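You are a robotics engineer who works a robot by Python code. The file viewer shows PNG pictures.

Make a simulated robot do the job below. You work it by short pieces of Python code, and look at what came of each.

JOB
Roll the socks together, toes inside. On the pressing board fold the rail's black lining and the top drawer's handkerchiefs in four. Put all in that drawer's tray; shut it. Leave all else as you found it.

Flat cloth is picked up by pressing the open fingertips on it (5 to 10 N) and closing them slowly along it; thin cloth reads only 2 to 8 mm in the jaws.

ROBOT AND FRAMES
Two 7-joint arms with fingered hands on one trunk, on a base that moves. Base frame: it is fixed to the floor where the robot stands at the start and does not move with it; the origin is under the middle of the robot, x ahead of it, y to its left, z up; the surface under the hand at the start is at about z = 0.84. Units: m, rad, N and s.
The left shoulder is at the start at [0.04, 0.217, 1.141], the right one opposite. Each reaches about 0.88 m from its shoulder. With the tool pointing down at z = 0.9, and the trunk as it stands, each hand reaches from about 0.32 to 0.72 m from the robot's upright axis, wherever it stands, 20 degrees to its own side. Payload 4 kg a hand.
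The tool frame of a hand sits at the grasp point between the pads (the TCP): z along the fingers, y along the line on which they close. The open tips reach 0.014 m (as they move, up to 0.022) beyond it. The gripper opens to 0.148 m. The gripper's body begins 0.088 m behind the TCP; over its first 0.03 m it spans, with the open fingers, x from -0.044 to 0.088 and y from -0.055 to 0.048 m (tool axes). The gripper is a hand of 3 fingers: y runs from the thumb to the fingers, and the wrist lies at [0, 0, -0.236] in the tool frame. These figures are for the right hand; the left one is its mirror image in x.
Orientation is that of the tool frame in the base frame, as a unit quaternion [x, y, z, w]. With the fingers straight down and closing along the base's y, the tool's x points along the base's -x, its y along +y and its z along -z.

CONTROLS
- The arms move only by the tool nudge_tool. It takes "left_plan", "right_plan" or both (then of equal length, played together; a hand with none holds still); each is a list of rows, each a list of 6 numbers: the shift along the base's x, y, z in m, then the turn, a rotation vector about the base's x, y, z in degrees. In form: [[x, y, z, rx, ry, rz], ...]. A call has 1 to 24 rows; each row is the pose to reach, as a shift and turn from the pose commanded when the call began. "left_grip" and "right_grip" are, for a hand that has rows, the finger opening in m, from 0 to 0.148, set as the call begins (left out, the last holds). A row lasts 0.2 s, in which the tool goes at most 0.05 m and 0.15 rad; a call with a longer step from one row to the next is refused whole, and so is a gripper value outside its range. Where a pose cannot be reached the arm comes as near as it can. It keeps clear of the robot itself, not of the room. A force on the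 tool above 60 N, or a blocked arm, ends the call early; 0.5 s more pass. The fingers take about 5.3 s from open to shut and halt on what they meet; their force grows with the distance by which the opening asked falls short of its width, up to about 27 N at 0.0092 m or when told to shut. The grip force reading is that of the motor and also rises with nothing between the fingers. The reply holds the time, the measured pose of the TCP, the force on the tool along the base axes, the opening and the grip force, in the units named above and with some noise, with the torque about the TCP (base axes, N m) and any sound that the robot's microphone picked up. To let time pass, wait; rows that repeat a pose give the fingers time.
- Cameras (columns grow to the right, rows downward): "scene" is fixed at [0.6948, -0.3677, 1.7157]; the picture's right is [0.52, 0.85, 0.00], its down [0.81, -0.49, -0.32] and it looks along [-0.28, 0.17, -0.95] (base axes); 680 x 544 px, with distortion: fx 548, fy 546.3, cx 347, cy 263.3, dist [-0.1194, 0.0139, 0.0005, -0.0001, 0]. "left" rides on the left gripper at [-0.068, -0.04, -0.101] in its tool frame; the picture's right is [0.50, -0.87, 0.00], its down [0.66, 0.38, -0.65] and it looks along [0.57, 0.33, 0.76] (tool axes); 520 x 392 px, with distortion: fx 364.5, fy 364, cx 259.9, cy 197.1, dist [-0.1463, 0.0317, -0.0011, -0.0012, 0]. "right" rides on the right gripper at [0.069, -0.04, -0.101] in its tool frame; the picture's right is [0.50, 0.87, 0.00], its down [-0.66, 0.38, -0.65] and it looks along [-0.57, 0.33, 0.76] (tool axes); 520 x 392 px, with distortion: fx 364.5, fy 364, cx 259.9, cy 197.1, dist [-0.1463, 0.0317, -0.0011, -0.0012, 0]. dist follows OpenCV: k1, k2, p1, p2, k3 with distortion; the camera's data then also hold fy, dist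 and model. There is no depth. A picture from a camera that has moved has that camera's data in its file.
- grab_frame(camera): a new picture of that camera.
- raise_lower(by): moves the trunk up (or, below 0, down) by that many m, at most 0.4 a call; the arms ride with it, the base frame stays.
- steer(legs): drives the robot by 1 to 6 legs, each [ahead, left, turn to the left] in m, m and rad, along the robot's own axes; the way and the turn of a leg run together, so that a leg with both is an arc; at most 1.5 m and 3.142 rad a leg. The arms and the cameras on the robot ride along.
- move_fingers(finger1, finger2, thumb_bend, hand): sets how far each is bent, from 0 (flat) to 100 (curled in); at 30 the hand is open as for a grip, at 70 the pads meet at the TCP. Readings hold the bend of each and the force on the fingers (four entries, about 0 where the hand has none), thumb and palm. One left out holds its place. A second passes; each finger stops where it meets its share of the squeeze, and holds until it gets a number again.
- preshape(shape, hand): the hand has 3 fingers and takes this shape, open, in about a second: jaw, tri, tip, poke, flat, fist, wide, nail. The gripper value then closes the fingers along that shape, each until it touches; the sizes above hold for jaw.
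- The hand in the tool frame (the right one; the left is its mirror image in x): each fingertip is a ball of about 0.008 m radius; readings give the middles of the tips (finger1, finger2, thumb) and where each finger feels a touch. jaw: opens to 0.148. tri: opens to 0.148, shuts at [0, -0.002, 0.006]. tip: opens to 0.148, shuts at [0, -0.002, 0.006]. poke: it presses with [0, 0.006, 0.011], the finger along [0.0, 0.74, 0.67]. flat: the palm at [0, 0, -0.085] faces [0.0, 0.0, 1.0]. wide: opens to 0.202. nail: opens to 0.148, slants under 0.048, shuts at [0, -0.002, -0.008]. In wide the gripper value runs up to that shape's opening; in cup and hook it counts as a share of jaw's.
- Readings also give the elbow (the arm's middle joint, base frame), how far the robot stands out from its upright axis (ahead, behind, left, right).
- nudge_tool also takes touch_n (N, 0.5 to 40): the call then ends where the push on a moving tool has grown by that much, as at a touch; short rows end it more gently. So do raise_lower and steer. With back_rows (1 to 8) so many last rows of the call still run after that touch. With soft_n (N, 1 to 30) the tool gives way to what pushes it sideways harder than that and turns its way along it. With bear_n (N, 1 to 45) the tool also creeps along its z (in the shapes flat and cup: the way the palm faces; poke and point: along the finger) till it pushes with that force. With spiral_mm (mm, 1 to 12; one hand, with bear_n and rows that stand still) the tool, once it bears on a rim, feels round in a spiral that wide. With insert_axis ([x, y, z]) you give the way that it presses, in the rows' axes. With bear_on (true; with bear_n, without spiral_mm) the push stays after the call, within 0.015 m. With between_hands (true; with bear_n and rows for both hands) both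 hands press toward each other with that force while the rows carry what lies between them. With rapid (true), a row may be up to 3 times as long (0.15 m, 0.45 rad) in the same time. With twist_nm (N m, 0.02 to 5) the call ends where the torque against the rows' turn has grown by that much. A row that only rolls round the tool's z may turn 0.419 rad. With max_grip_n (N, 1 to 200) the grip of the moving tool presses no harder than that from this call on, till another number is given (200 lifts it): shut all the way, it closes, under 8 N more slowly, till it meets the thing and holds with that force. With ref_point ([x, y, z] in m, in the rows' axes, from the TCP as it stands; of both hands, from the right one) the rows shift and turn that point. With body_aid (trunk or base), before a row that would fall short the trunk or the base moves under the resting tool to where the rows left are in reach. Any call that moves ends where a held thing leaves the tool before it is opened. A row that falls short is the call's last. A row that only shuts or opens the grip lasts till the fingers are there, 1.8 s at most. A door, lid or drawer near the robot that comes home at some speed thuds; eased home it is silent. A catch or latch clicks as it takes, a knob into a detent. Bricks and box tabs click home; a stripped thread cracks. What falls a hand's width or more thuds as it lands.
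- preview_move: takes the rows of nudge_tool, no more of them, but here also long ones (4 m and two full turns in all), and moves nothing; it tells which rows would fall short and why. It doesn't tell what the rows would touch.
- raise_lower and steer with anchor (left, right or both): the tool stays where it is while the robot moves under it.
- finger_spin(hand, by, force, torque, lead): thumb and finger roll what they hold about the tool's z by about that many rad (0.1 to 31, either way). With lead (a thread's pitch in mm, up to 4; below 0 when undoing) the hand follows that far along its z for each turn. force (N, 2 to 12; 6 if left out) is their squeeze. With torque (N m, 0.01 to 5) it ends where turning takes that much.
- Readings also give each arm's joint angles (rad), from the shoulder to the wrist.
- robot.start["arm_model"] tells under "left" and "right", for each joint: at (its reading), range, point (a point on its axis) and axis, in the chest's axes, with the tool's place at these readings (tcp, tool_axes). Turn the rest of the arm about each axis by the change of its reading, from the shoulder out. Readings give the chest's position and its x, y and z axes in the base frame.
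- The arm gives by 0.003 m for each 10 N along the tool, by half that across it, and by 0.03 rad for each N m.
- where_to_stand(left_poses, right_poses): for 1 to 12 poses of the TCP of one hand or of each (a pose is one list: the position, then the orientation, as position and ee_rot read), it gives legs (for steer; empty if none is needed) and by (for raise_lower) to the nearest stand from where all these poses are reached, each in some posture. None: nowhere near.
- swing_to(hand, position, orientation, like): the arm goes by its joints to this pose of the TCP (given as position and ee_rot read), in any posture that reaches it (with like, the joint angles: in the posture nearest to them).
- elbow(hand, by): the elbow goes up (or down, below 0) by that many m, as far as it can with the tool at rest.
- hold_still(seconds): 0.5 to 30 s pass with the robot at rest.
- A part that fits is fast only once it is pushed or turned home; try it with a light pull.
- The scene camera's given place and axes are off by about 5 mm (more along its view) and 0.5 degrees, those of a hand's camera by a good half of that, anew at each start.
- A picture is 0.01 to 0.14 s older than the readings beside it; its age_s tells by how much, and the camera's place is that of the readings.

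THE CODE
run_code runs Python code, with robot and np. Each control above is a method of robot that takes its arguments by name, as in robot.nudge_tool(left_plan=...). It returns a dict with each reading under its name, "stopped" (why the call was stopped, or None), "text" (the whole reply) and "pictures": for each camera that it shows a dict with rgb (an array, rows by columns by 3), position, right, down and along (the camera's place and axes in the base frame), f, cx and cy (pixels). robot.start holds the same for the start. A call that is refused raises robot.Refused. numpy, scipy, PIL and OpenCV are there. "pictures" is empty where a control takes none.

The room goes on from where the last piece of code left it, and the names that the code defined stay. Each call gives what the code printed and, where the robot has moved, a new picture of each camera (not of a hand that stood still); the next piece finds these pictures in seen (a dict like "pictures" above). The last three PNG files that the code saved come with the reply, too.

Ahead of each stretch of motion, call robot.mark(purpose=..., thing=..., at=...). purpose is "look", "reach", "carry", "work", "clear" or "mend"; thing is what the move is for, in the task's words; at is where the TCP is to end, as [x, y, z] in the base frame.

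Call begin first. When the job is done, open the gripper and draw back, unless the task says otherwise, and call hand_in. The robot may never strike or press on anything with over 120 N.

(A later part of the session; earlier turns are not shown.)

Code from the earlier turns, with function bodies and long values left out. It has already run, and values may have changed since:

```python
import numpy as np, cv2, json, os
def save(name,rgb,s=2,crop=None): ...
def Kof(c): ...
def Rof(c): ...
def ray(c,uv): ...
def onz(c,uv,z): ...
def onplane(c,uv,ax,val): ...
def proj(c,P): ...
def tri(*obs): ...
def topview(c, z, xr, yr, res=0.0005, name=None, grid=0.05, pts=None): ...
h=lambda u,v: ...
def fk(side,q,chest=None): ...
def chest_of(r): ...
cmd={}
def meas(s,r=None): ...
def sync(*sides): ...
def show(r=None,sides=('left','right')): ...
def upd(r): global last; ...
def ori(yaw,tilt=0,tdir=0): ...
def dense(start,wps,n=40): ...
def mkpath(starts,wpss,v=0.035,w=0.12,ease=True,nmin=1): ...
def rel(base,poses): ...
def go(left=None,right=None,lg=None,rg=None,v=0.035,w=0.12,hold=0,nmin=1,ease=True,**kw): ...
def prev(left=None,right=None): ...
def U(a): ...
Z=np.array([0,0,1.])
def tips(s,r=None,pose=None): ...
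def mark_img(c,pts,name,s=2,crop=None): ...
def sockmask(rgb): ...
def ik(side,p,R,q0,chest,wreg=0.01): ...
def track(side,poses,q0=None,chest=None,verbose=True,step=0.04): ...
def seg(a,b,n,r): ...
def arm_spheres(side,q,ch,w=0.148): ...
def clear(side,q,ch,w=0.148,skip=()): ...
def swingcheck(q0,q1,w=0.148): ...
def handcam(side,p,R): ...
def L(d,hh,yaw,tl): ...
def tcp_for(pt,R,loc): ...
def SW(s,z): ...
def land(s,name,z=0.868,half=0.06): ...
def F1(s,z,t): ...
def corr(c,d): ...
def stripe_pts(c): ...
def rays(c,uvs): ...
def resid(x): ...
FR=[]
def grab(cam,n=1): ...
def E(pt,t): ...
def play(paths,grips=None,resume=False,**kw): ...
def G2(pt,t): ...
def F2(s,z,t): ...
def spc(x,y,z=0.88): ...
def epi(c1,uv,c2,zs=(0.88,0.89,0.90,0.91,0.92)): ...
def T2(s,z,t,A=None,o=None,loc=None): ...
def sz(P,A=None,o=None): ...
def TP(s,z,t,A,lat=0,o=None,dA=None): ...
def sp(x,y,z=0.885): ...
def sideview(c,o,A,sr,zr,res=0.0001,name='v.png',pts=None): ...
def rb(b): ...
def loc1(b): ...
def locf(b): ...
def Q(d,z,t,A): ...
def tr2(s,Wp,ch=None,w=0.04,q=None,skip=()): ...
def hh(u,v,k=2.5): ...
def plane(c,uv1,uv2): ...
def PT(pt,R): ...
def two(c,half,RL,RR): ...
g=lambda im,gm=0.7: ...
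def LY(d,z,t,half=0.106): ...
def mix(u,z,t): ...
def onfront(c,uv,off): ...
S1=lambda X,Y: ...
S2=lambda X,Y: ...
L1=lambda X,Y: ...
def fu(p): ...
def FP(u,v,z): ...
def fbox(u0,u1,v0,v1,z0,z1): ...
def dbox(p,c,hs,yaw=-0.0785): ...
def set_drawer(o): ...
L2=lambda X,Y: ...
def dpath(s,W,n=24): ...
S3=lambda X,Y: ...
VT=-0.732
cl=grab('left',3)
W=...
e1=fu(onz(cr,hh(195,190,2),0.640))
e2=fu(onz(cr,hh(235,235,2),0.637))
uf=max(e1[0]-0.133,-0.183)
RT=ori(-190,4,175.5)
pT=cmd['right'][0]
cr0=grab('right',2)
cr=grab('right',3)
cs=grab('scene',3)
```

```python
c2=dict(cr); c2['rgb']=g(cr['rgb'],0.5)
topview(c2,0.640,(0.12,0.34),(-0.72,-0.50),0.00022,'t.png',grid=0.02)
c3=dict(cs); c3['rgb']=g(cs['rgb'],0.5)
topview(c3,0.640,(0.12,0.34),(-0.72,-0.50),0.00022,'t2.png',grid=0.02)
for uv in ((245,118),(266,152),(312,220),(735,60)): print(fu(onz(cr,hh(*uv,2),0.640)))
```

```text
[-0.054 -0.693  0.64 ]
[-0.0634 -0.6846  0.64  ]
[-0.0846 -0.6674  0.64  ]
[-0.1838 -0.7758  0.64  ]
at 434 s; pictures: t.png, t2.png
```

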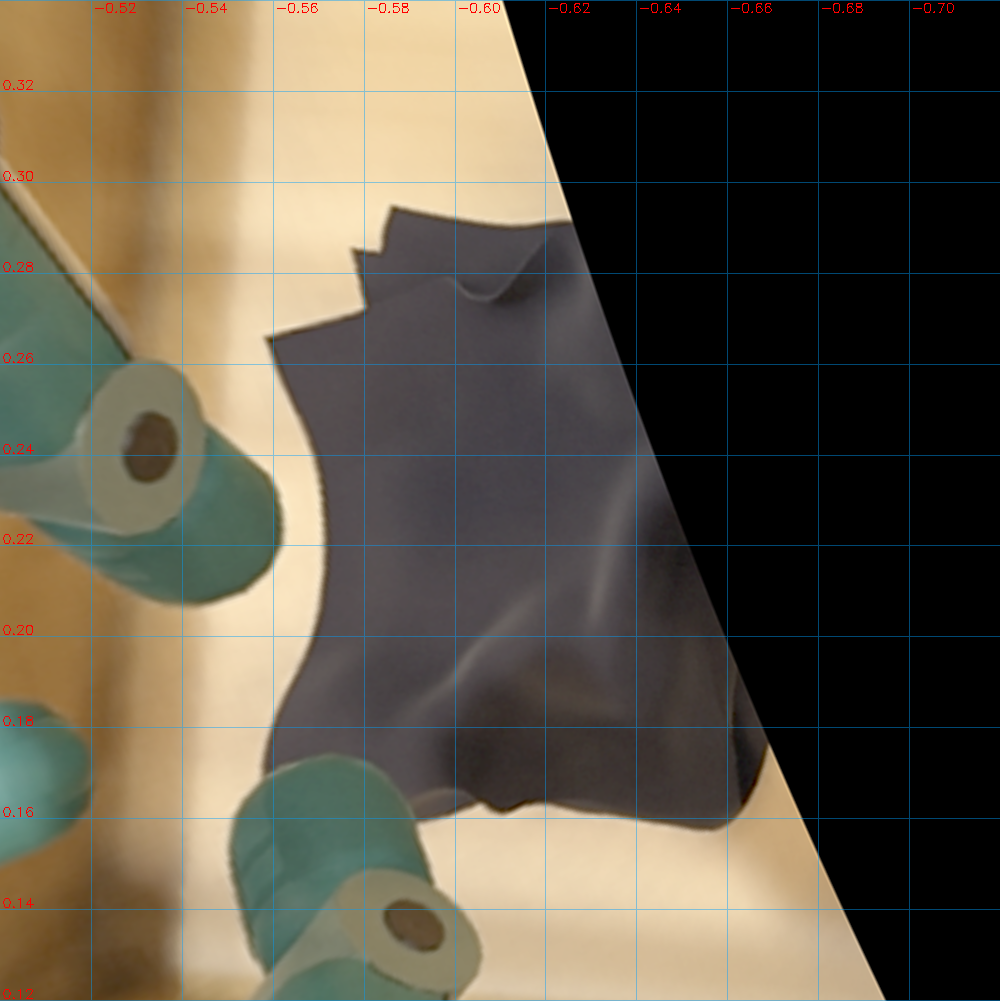

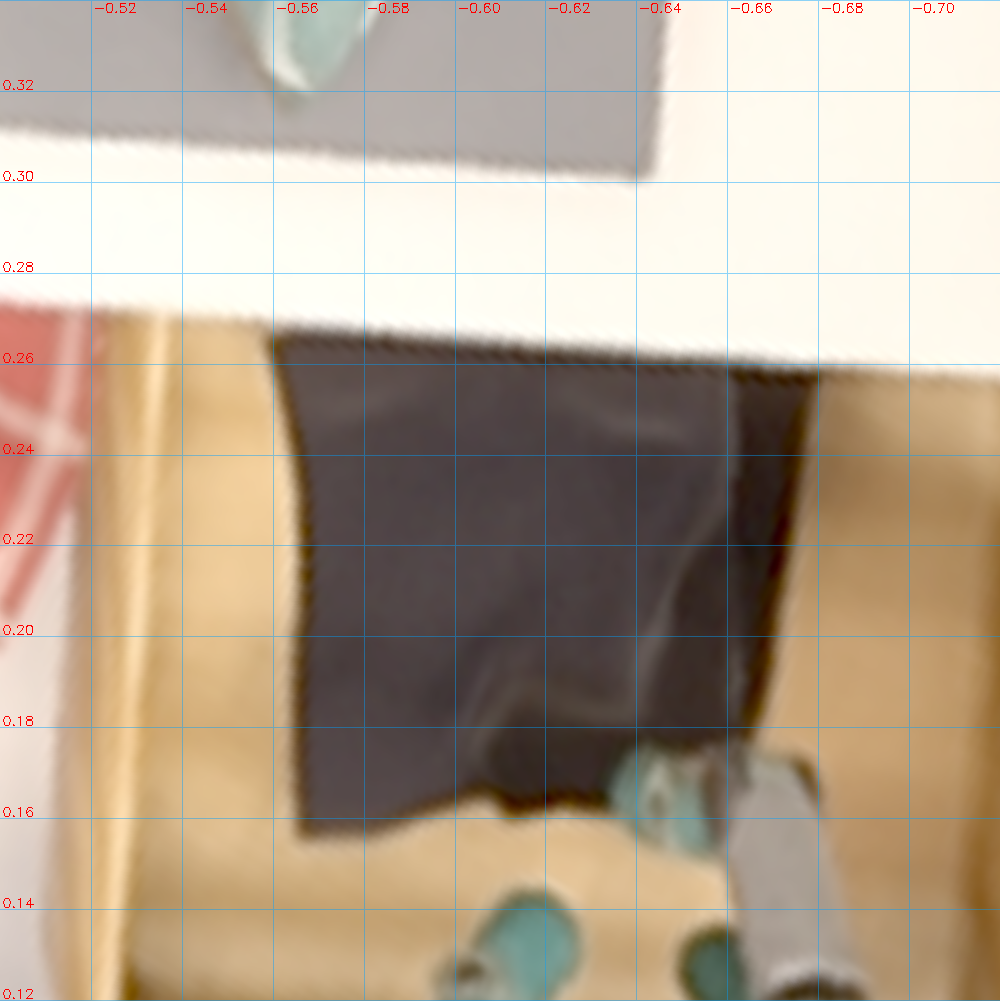

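```python
RF=ori(-257,1.0,100); PF=np.array([0.249,-0.571,0.649])
W=[(PF+[-0.012,-0.008,0.06],ori(-245,3,150)),(PF+Z*0.022,RF)]
q=tr2('right',W+[(PF,RF)],w=0.028,skip=('dfloor',)); r=prev(right=dpath('right',W+[(PF,RF)]))
robot.mark(purpose='mend',thing='black lining',at=list(map(float,PF)))
r=go(right=W,rg=0.028,v=0.02,w=0.12)
show(sides=('right',))
cr=grab('right',3); save('r.png',g(cr['rgb'],0.5),2)
c2=dict(cr); c2['rgb']=g(cr['rgb'],0.5)
topview(c2,0.637,(0.18,0.32),(-0.66,-0.52),0.00014,'t.png',grid=0.02,pts=tips('right'))
```

```text
[ 0.24 -0.58  0.71] err 0.000 0.0 q [ 0.67  1.15 -1.19  1.77  1.48 -1.39 -1.04] elb [-0.   -0.68  1.06] wr [ 0.23 -0.57  0.94]
       [('trayL', 0.022), ('top', 0.062), ('trayF', 0.069)]
[ 0.25 -0.57  0.67] err 0.000 0.0 q [ 0.66  1.05 -1.2   1.62  1.48 -1.38 -0.89] elb [ 0.02 -0.66  1.03] wr [ 0.25 -0.57  0.91]
       [('trayL', -0.006), ('top', 0.035), ('iron', 0.059)]
[ 0.25 -0.57  0.65] err 0.000 0.0 q [ 0.63  1.01 -1.2   1.56  1.44 -1.33 -0.93] elb [ 0.02 -0.66  1.02] wr [ 0.25 -0.57  0.88]
       [('trayL', -0.006), ('top', 0.025), ('iron', 0.059)]
every row is in reach
right fingertips at the last pose, as now bent (base frame): [[0.23, -0.566, 0.64], [0.264, -0.558, 0.64], [0.253, -0.591, 0.64]]
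t 437.5 stopped None
right p [ 0.2486 -0.5713  0.668 ] z [ 0.01 -0.01 -1.  ] y [-0.22  0.98 -0.01] F [0.3, -0.6, 1.1] w 0.0274 gf 0.1 ff [0.1, 0.4, 0.0, 0.1, 0.0, 0.0] 
    q [0.641, 1.056, -1.189, 1.635, 1.464, -1.367, -0.888] elb [0.013, -0.668, 1.028]
at 437 s; pictures: scene, right, r.png, t.png
```

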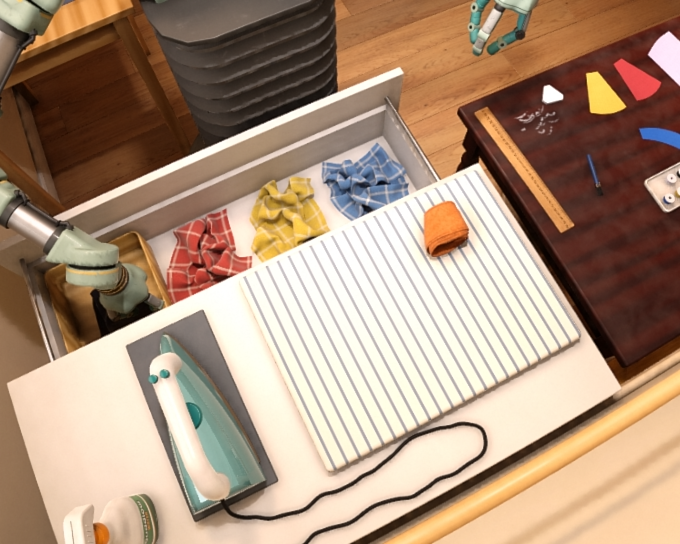

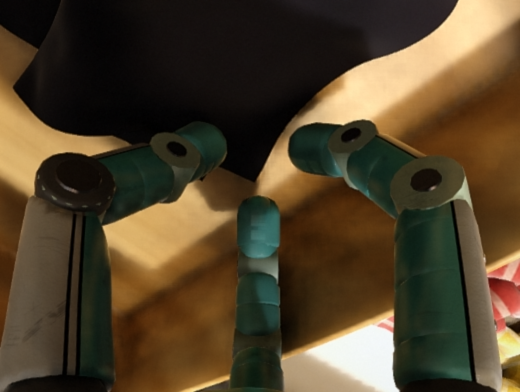

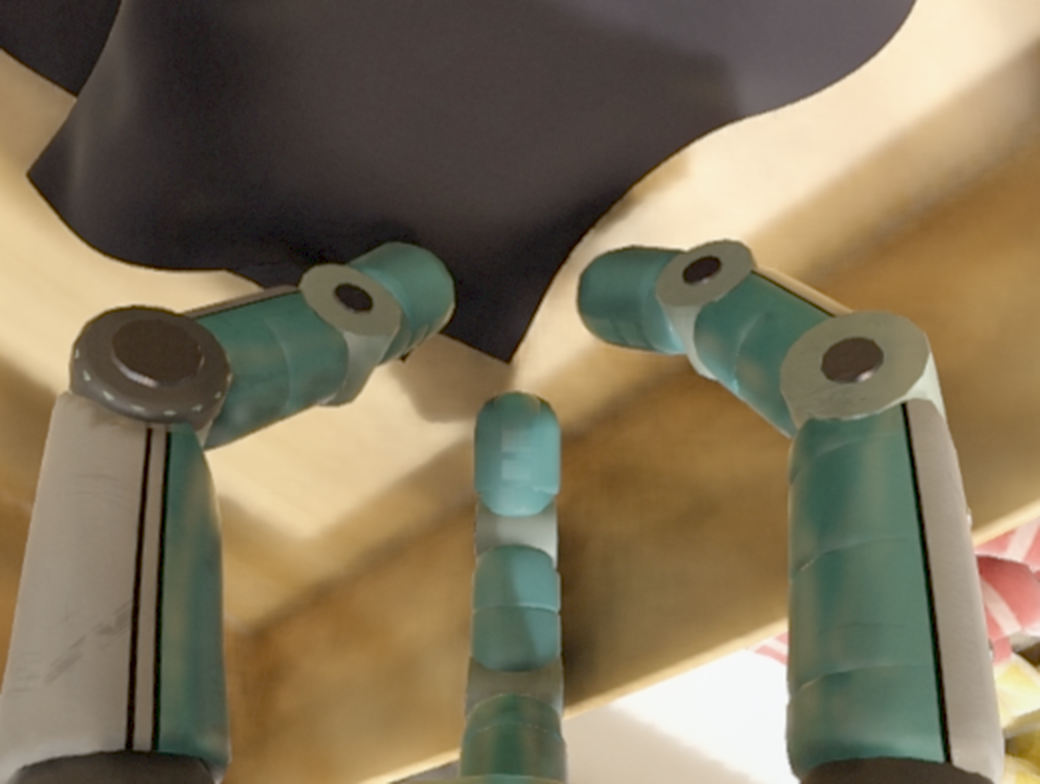

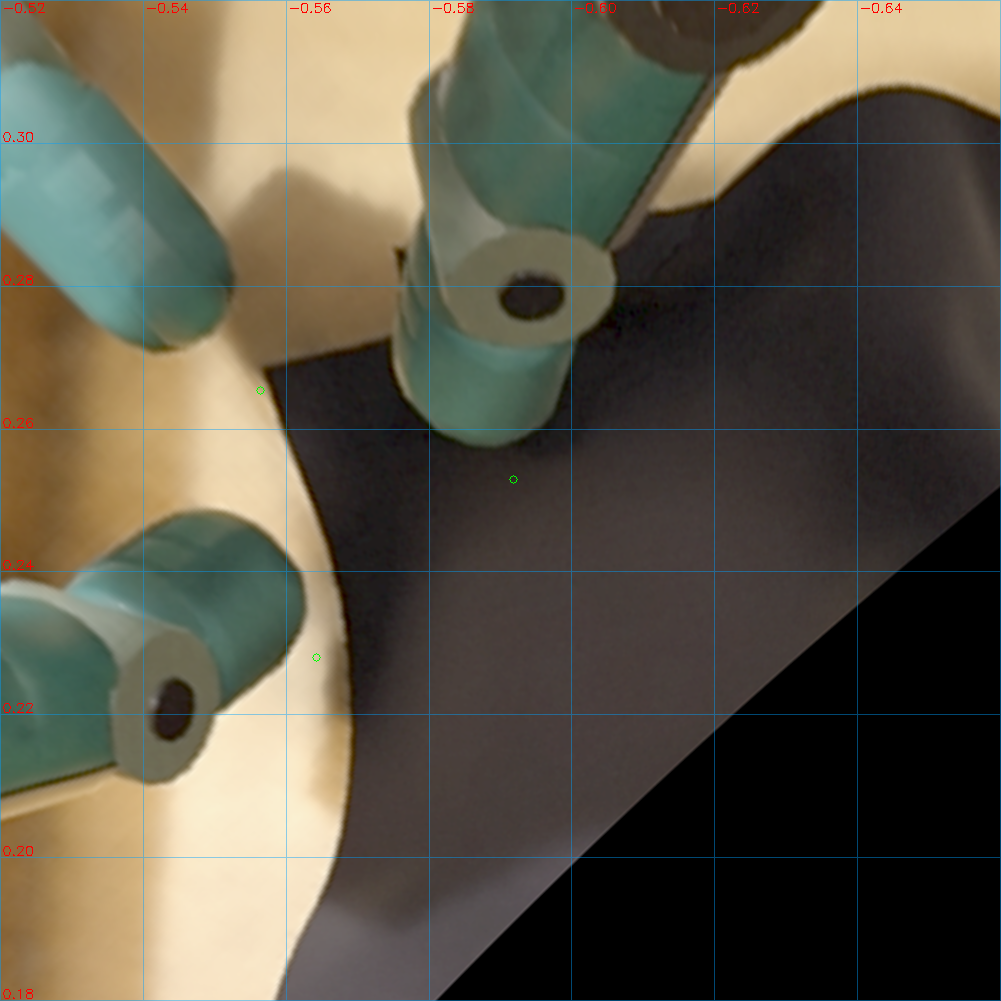

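```python
PF=np.array([0.249,-0.573,0.649]); RF=ori(-257,1.5,100)
r=go(right=[(PF+Z*0.006,RF)],v=0.012,touch_n=5)
r=go(right=[cmd['right']],hold=4,bear_n=7)
show(sides=('right',)); print(tips('right').round(4))
r=go(right=[cmd['right']],rg=0,hold=3,bear_n=7,max_grip_n=12)
show(sides=('right',)); print(tips('right').round(4))
c0=grab('right',2); save('r0.png',g(c0['rgb'],0.5),2)
r=go(right=[(np.array([0.252,-0.577,0.678]),RF)],v=0.008,resume=True)
show(sides=('right',))
cr=grab('right',3); save('r.png',g(cr['rgb'],0.5),2)
cs=grab('scene',3); save('s.png',g(cs['rgb'],0.5),5,crop=(20,200,220,370))
```

```text
t 440.0 stopped None
right p [ 0.2485 -0.5736  0.6486] z [ 0.01 -0.02 -1.  ] y [-0.22  0.98 -0.02] F [0.4, -1.3, 5.1] w 0.0281 gf 0.1 ff [0.1, 0.0, 0.0, 0.0, 0.1, 0.0] 
    q [0.621, 1.023, -1.192, 1.576, 1.429, -1.333, -0.918] elb [0.016, -0.661, 1.018]
[[ 0.228  -0.5666  0.6424]
 [ 0.2654 -0.5588  0.6422]
 [ 0.2529 -0.5942  0.6428]]
t 442.4 stopped None
right p [ 0.2491 -0.5728  0.6495] z [ 0.01 -0.02 -1.  ] y [-0.22  0.98 -0.02] F [-0.7, -0.8, 7.8] w 0.0 gf 12.5 ff [0.0, 0.1, 0.0, 0.0, 0.0, 0.0] 
    q [0.623, 1.021, -1.192, 1.576, 1.435, -1.335, -0.92] elb [0.017, -0.661, 1.018]
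[[ 0.2408 -0.5702  0.6425]
 [ 0.2533 -0.5683  0.6425]
 [ 0.2501 -0.5807  0.6436]]
t 443.8 stopped None
right p [ 0.2516 -0.5777  0.6749] z [ 0.01 -0.03 -1.  ] y [-0.22  0.97 -0.03] F [-0.1, -0.8, 0.4] w 0.0 gf 12.2 ff [0.0, 0.0, 0.1, 0.0, 0.0, 0.0] 
    q [0.658, 1.061, -1.189, 1.639, 1.47, -1.398, -0.876] elb [0.015, -0.669, 1.032]
at 447 s; pictures: scene, right, r0.png, r.png, s.png
```

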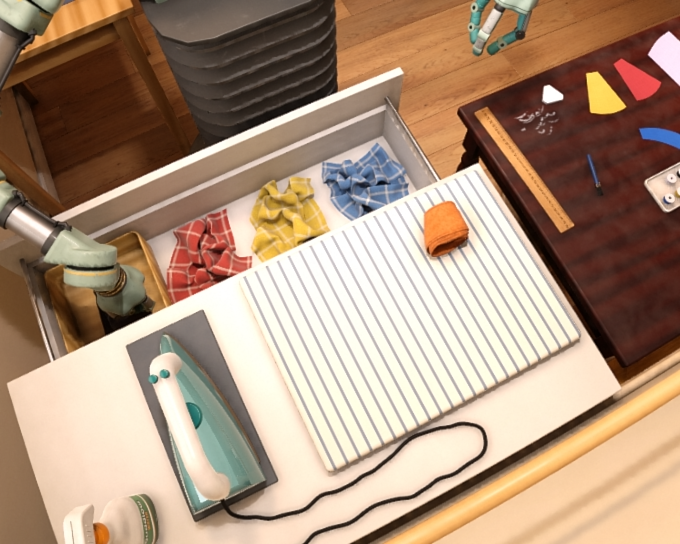

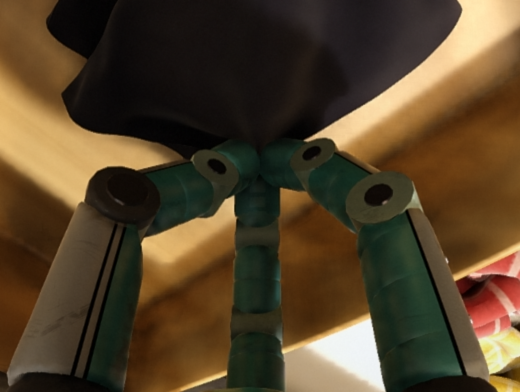

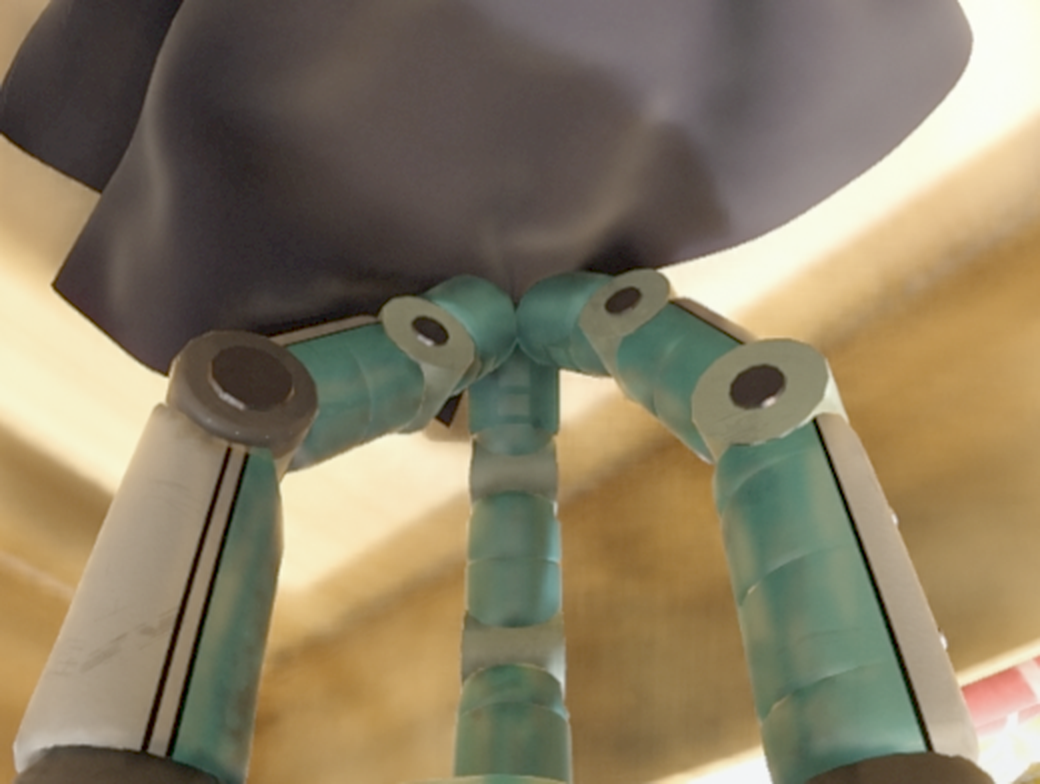

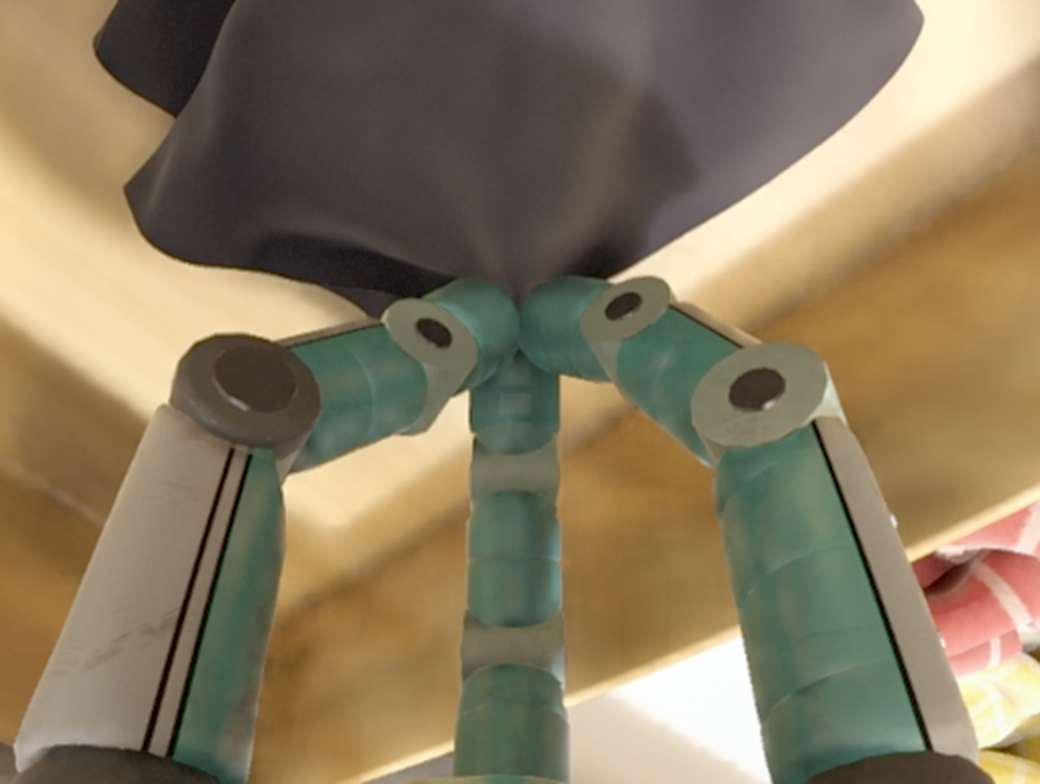

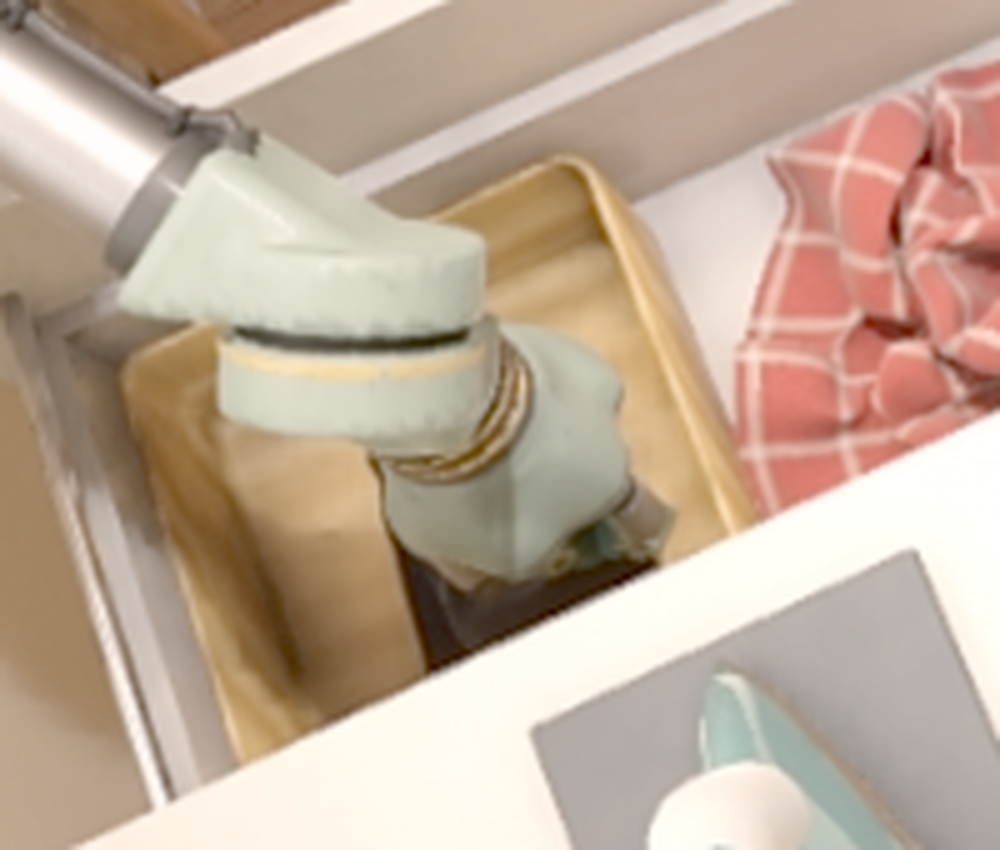

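```python
ch_=[f for f in FR if f[0]=='right'][-3][2]
for n,c,uvs in (('hover',ch_,[(28,173),(0,48),(511,364),(403,360)]),('shut',c0,[(52,286),(0,130),(449,427)]),('up',cr,[(125,188),(95,45),(922,20)])):
    print(n,[onz(c,hh(*uv,2),0.639).round(3)[:2] for uv in uvs],[onz(c,hh(*uv,2),0.648).round(3)[:2] for uv in uvs[:2]])
c2=dict(cr); c2['rgb']=g(cr['rgb'],0.5)
topview(c2,0.638,(0.14,0.34),(-0.72,-0.52),0.0002,'t.png',grid=0.02,pts=tips('right'))
```

```text
hover [array([ 0.299, -0.664]), array([ 0.277, -0.678]), array([ 0.267, -0.557]), array([ 0.283, -0.576])] [array([ 0.291, -0.661]), array([ 0.271, -0.675])]
shut [array([ 0.305, -0.648]), array([ 0.279, -0.668]), array([ 0.278, -0.567])] [array([ 0.296, -0.646]), array([ 0.272, -0.664])]
up [array([ 0.297, -0.654]), array([ 0.272, -0.673]), array([ 0.161, -0.561])] [array([ 0.29 , -0.653]), array([ 0.267, -0.67 ])]
at 447 s; pictures: t.png
```

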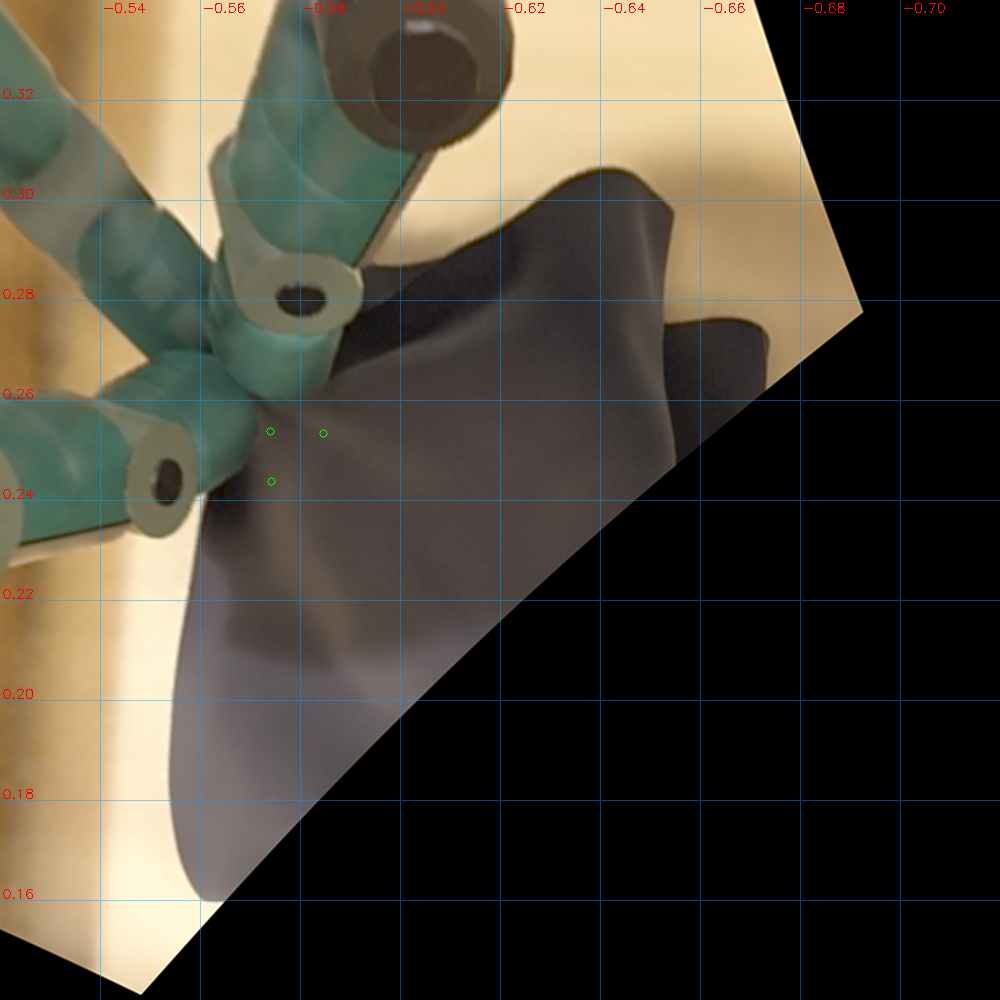

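```python
robot.mark(purpose='mend',thing='black lining',at=[0.268,-0.597,0.658])
r=go(right=[(np.array([0.254,-0.595,0.690]),ori(-267,2,150)),(np.array([0.266,-0.603,0.676]),ori(-274,3,170)),(np.array([0.271,-0.600,0.660]),ori(-275,3,175))],v=0.007,w=0.06,resume=True)
show(sides=('right',))
cr=grab('right',3); save('r.png',g(cr['rgb'],0.5),2)
c2=dict(cr); c2['rgb']=g(cr['rgb'],0.5)
topview(c2,0.640,(0.14,0.34),(-0.72,-0.52),0.0002,'t.png',grid=0.02,pts=tips('right'))
```

```text
t 450.1 stopped None
right p [ 0.2701 -0.6006  0.6573] z [ 0.05 -0.01 -1.  ] y [ 0.09  1.   -0.01] F [0.0, -0.9, 0.9] w 0.0 gf 11.5 ff [0.0, 0.1, 0.0, 0.1, 0.0, 0.0] 
    q [0.63, 1.035, -1.148, 1.497, 1.459, -1.283, -0.735] elb [0.016, -0.664, 1.023]
at 450 s; pictures: scene, right, r.png, t.png
```

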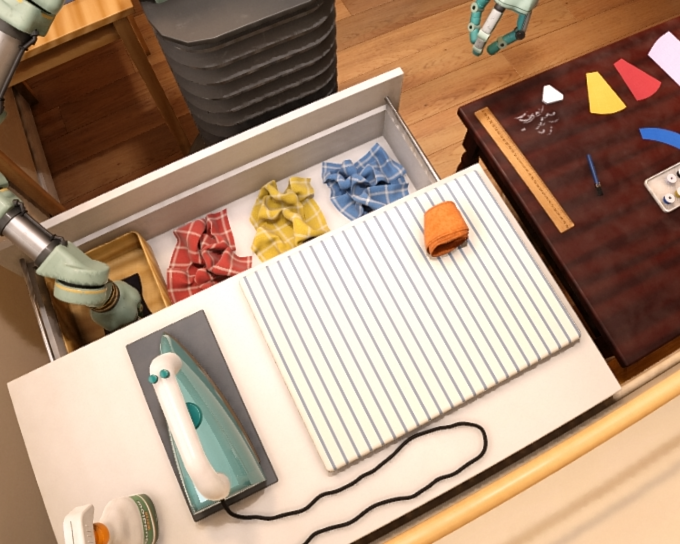

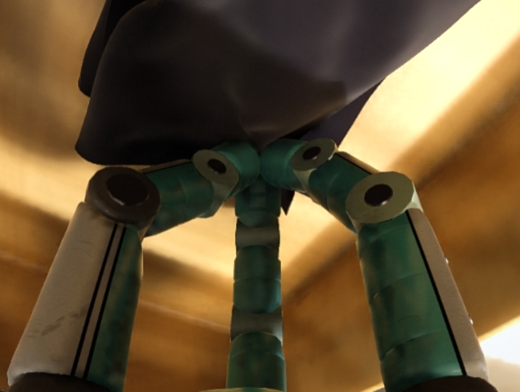

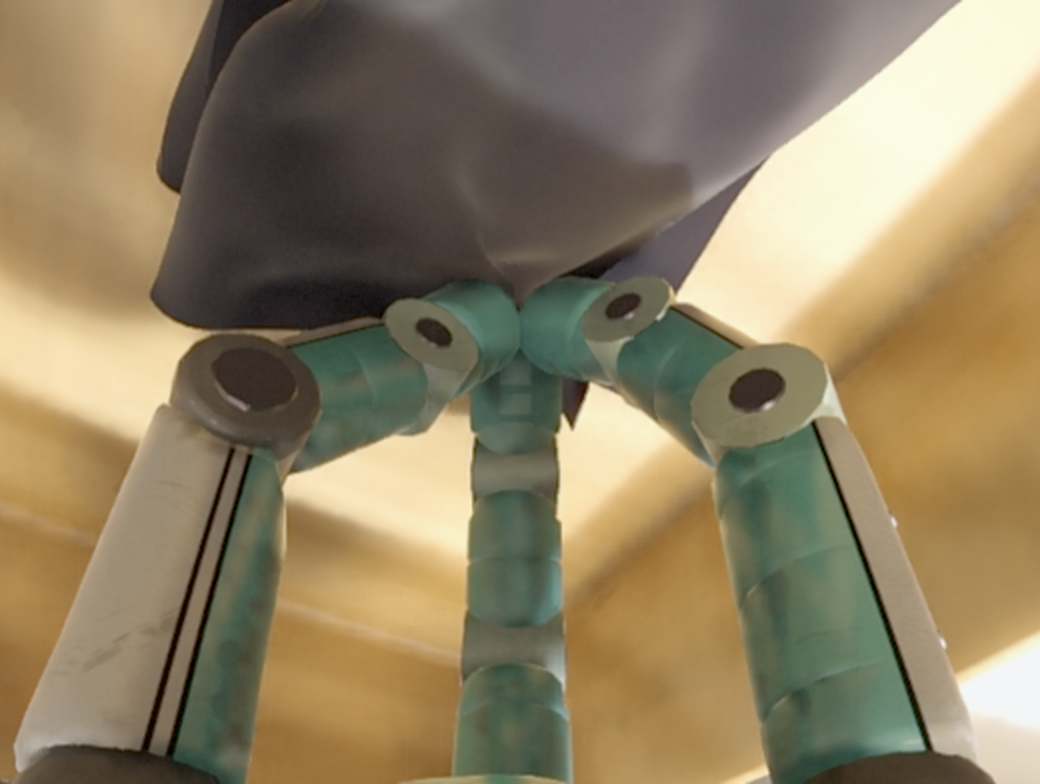

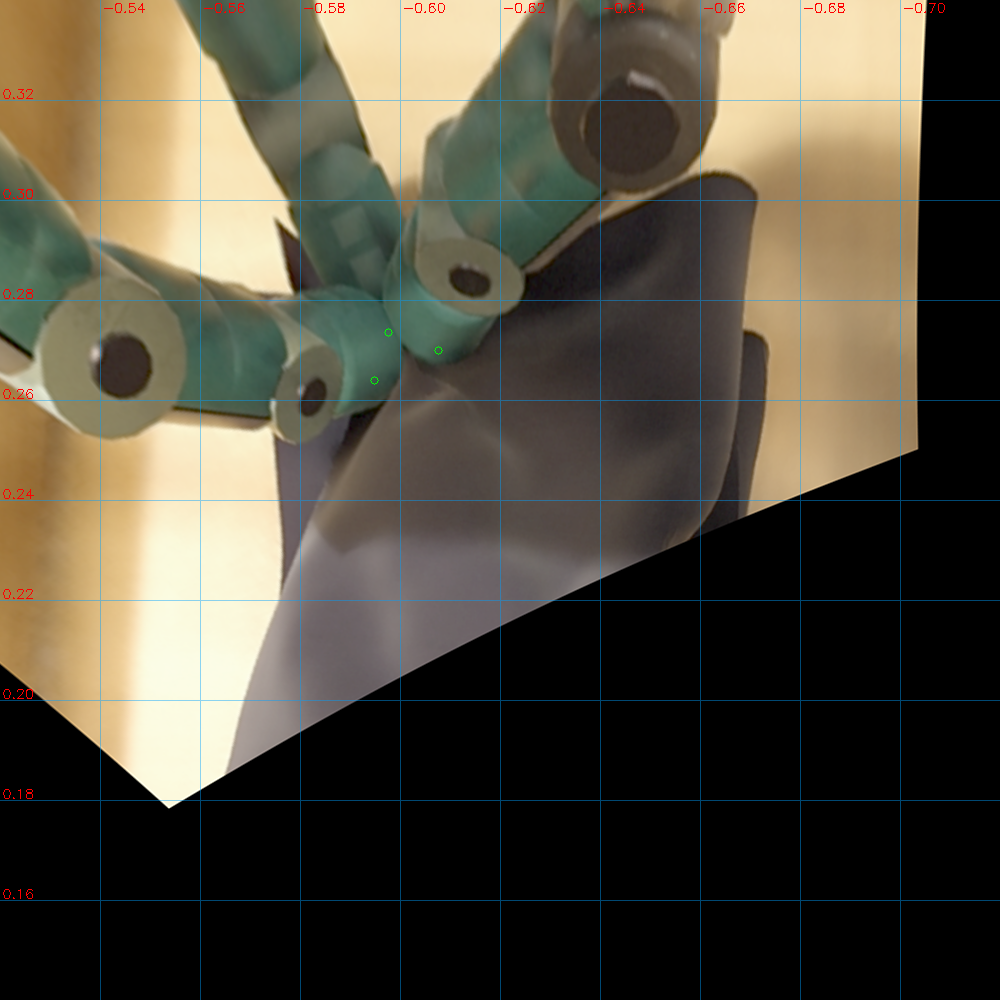

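```python
RF=ori(-275,3,175); pF=np.array([0.269,-0.593,0.656])
r=go(right=[(pF,RF)],v=0.006,resume=True)
robot.mark(purpose='clear',thing='black lining',at=[0.22,-0.595,0.76])
r=go(right=[(pF+Z*0.004,RF)],rg=0.026,hold=3)
r=go(right=[(pF+[-0.003,0,0.04],RF),(np.array([0.232,-0.60,0.77]),ori(-274,5,175))],v=0.02,resume=True)
show(sides=('right',))
cr=grab('right',3); save('r.png',g(cr['rgb'],0.5),2)
c2=dict(cr); c2['rgb']=g(cr['rgb'],0.5)
topview(c2,0.640,(0.14,0.34),(-0.72,-0.52),0.0002,'t.png',grid=0.02)
```

```text
t 454.1 stopped None
right p [ 0.232  -0.6003  0.767 ] z [ 0.09 -0.01 -1.  ] y [ 0.07  1.   -0.  ] F [0.2, -0.9, 0.1] w 0.0274 gf 0.0 ff [0.0, 0.1, 0.0, 0.0, 0.0, 0.0] 
    q [0.686, 1.3, -1.119, 1.904, 1.562, -1.401, -0.557] elb [-0.032, -0.705, 1.098]
at 454 s; pictures: scene, right, r.png, t.png
```

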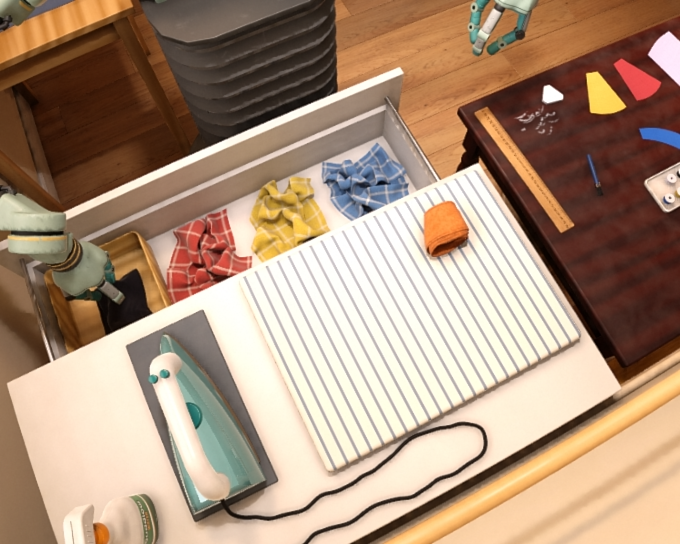

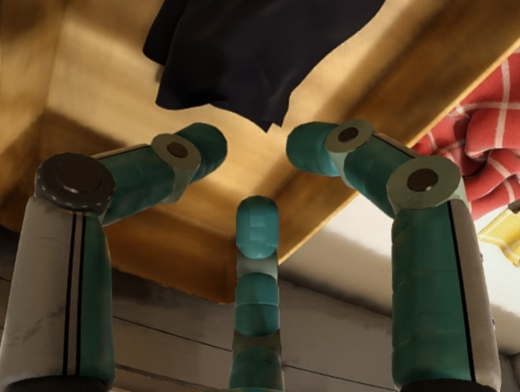

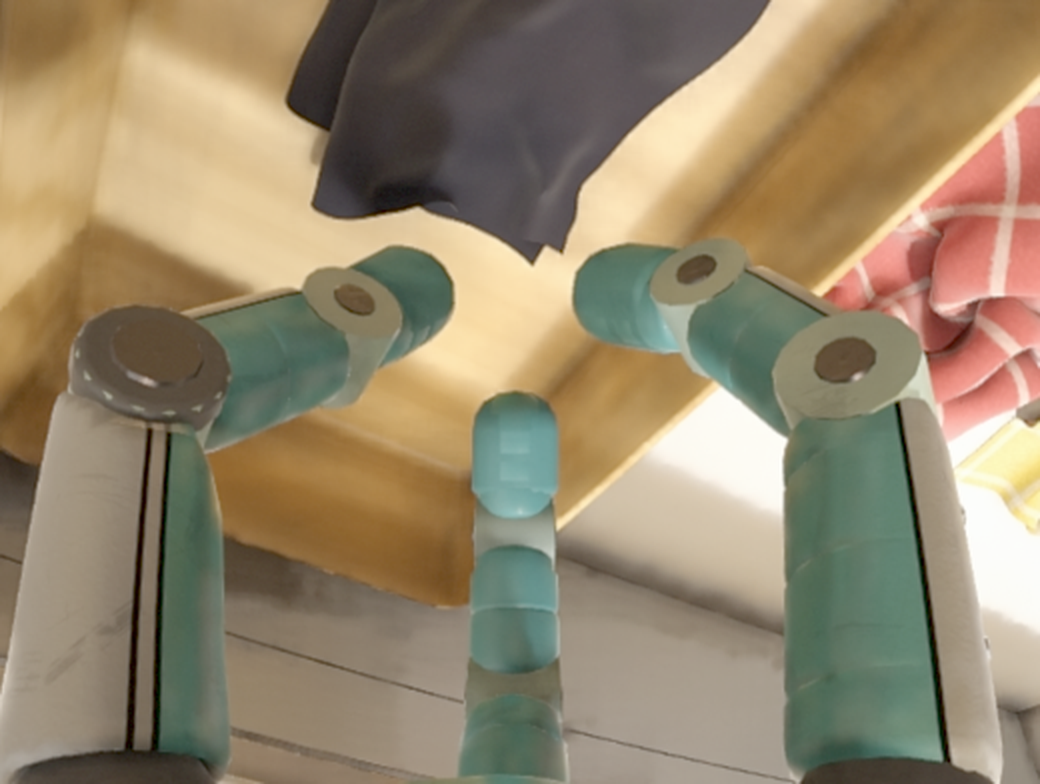

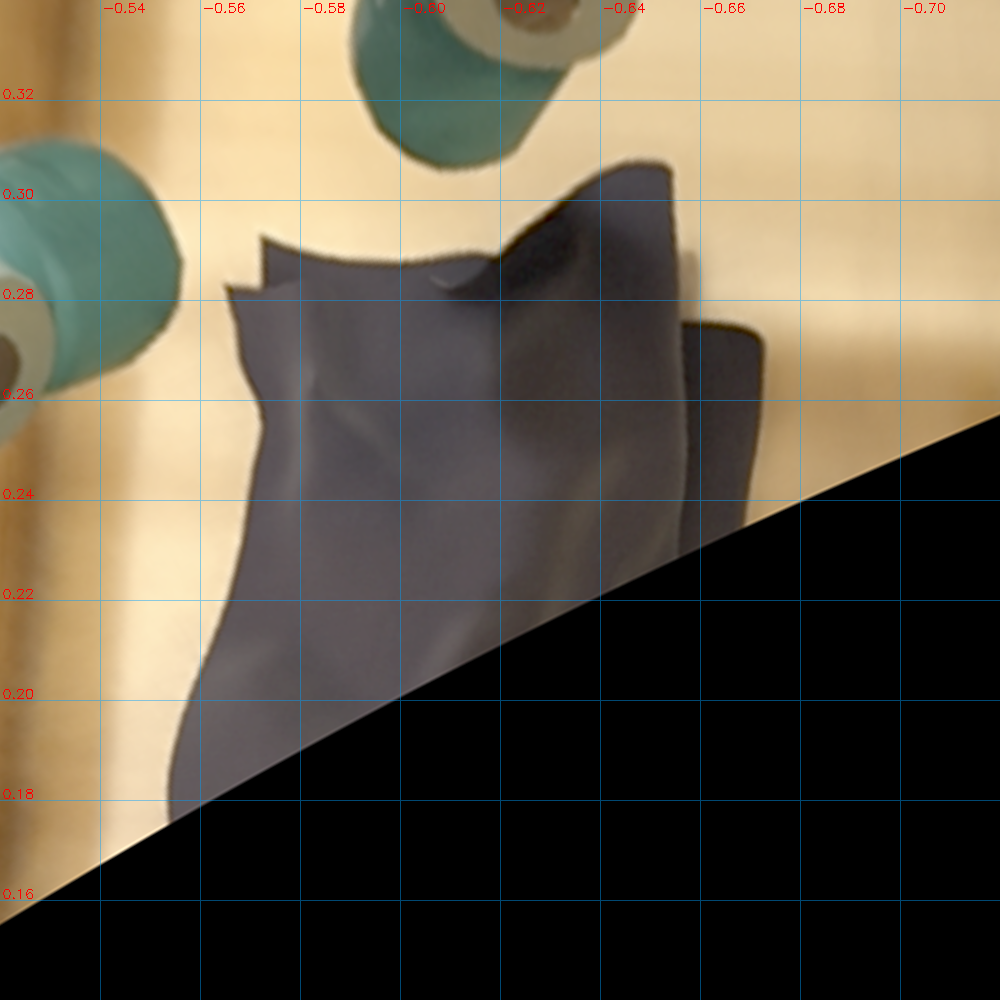

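```python
RS=ori(-282,7,175); PS=np.array([0.478,-0.05,0.945])
W=[(np.array([0.235,-0.585,0.88]),ori(-275,8,178)),(np.array([0.33,-0.40,0.96]),ori(-278,10,-175)),(np.array([0.44,-0.14,0.97]),ori(-281,9,178)),(PS,RS)]
q=tr2('right',W+[(PS-Z*0.065,RS)],w=0.06); r=prev(right=dpath('right',W+[(PS-Z*0.065,RS)]))
if 'every row' in r['text']:
    robot.mark(purpose='reach',thing='socks',at=list(map(float,PS)))
    r=go(right=W,rg=0.052,v=0.04)
    show(sides=('right',))
    cr=grab('right',3); save('r.png',g(cr['rgb'],0.8),2)
    cl=grab('left',3); save('l.png',g(cl['rgb'],0.8),5,crop=(280,210,450,340))
    topview(cr,0.878,(0.41,0.55),(-0.125,0.015),0.00014,'t.png',grid=0.02,pts=tips('right'))
```

```text
[ 0.24 -0.58  0.88] err 0.000 0.0 q [ 0.88  1.39 -1.04  2.09  1.81 -1.65 -0.39] elb [-0.04 -0.71  1.14] wr [ 0.2  -0.58  1.11]
       [('top', 0.079), ('wall', 0.092), ('iron', 0.104)]
[ 0.33 -0.4   0.96] err 0.000 0.0 q [ 1.34  0.87 -1.24  2.07  2.07 -2.08  0.34] elb [ 0.14 -0.63  1.14] wr [ 0.29 -0.4   1.19]
       [('iron', 0.077), ('board', 0.092), ('top', 0.108)]
[ 0.44 -0.14  0.97] err 0.000 0.0 q [ 1.47  0.07 -1.35  1.35  1.99 -2.1   0.49] elb [ 0.27 -0.38  1.16] wr [ 0.4  -0.14  1.2 ]
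       [('board', 0.089), ('top', 0.109), ('iron', 0.203)]
[ 0.48 -0.05  0.94] err 0.000 0.0 q [ 1.46 -0.29 -1.32  0.72  1.83 -1.97  0.18] elb [ 0.26 -0.25  1.16] wr [ 0.45 -0.05  1.18]
       [('board', 0.065), ('top', 0.085), ('dleft', 0.183)]
[ 0.48 -0.05  0.88] err 0.000 0.0 q [ 1.36 -0.3  -1.36  0.67  1.71 -1.83  0.09] elb [ 0.25 -0.24  1.12] wr [ 0.45 -0.05  1.11]
       [('board', 0.0), ('top', 0.02), ('dleft', 0.125)]
every row is in reach
right fingertips at the last pose, as now bent (base frame): [[0.462, -0.037, 0.869], [0.498, -0.044, 0.874], [0.474, -0.072, 0.871]]
t 459.6 stopped None
right p [ 0.4775 -0.051   0.942 ] z [ 0.12 -0.02 -0.99] y [0.2  0.98 0.01] F [0.9, -0.3, 0.8] w 0.0518 gf 0.0 ff [0.0, 0.0, 0.1, 0.0, 0.0, 0.0] 
    q [1.44, -0.271, -1.288, 0.791, 1.812, -2.012, 0.236] elb [0.258, -0.256, 1.152]
at 460 s; pictures: scene, right, r.png, l.png, t.png
```

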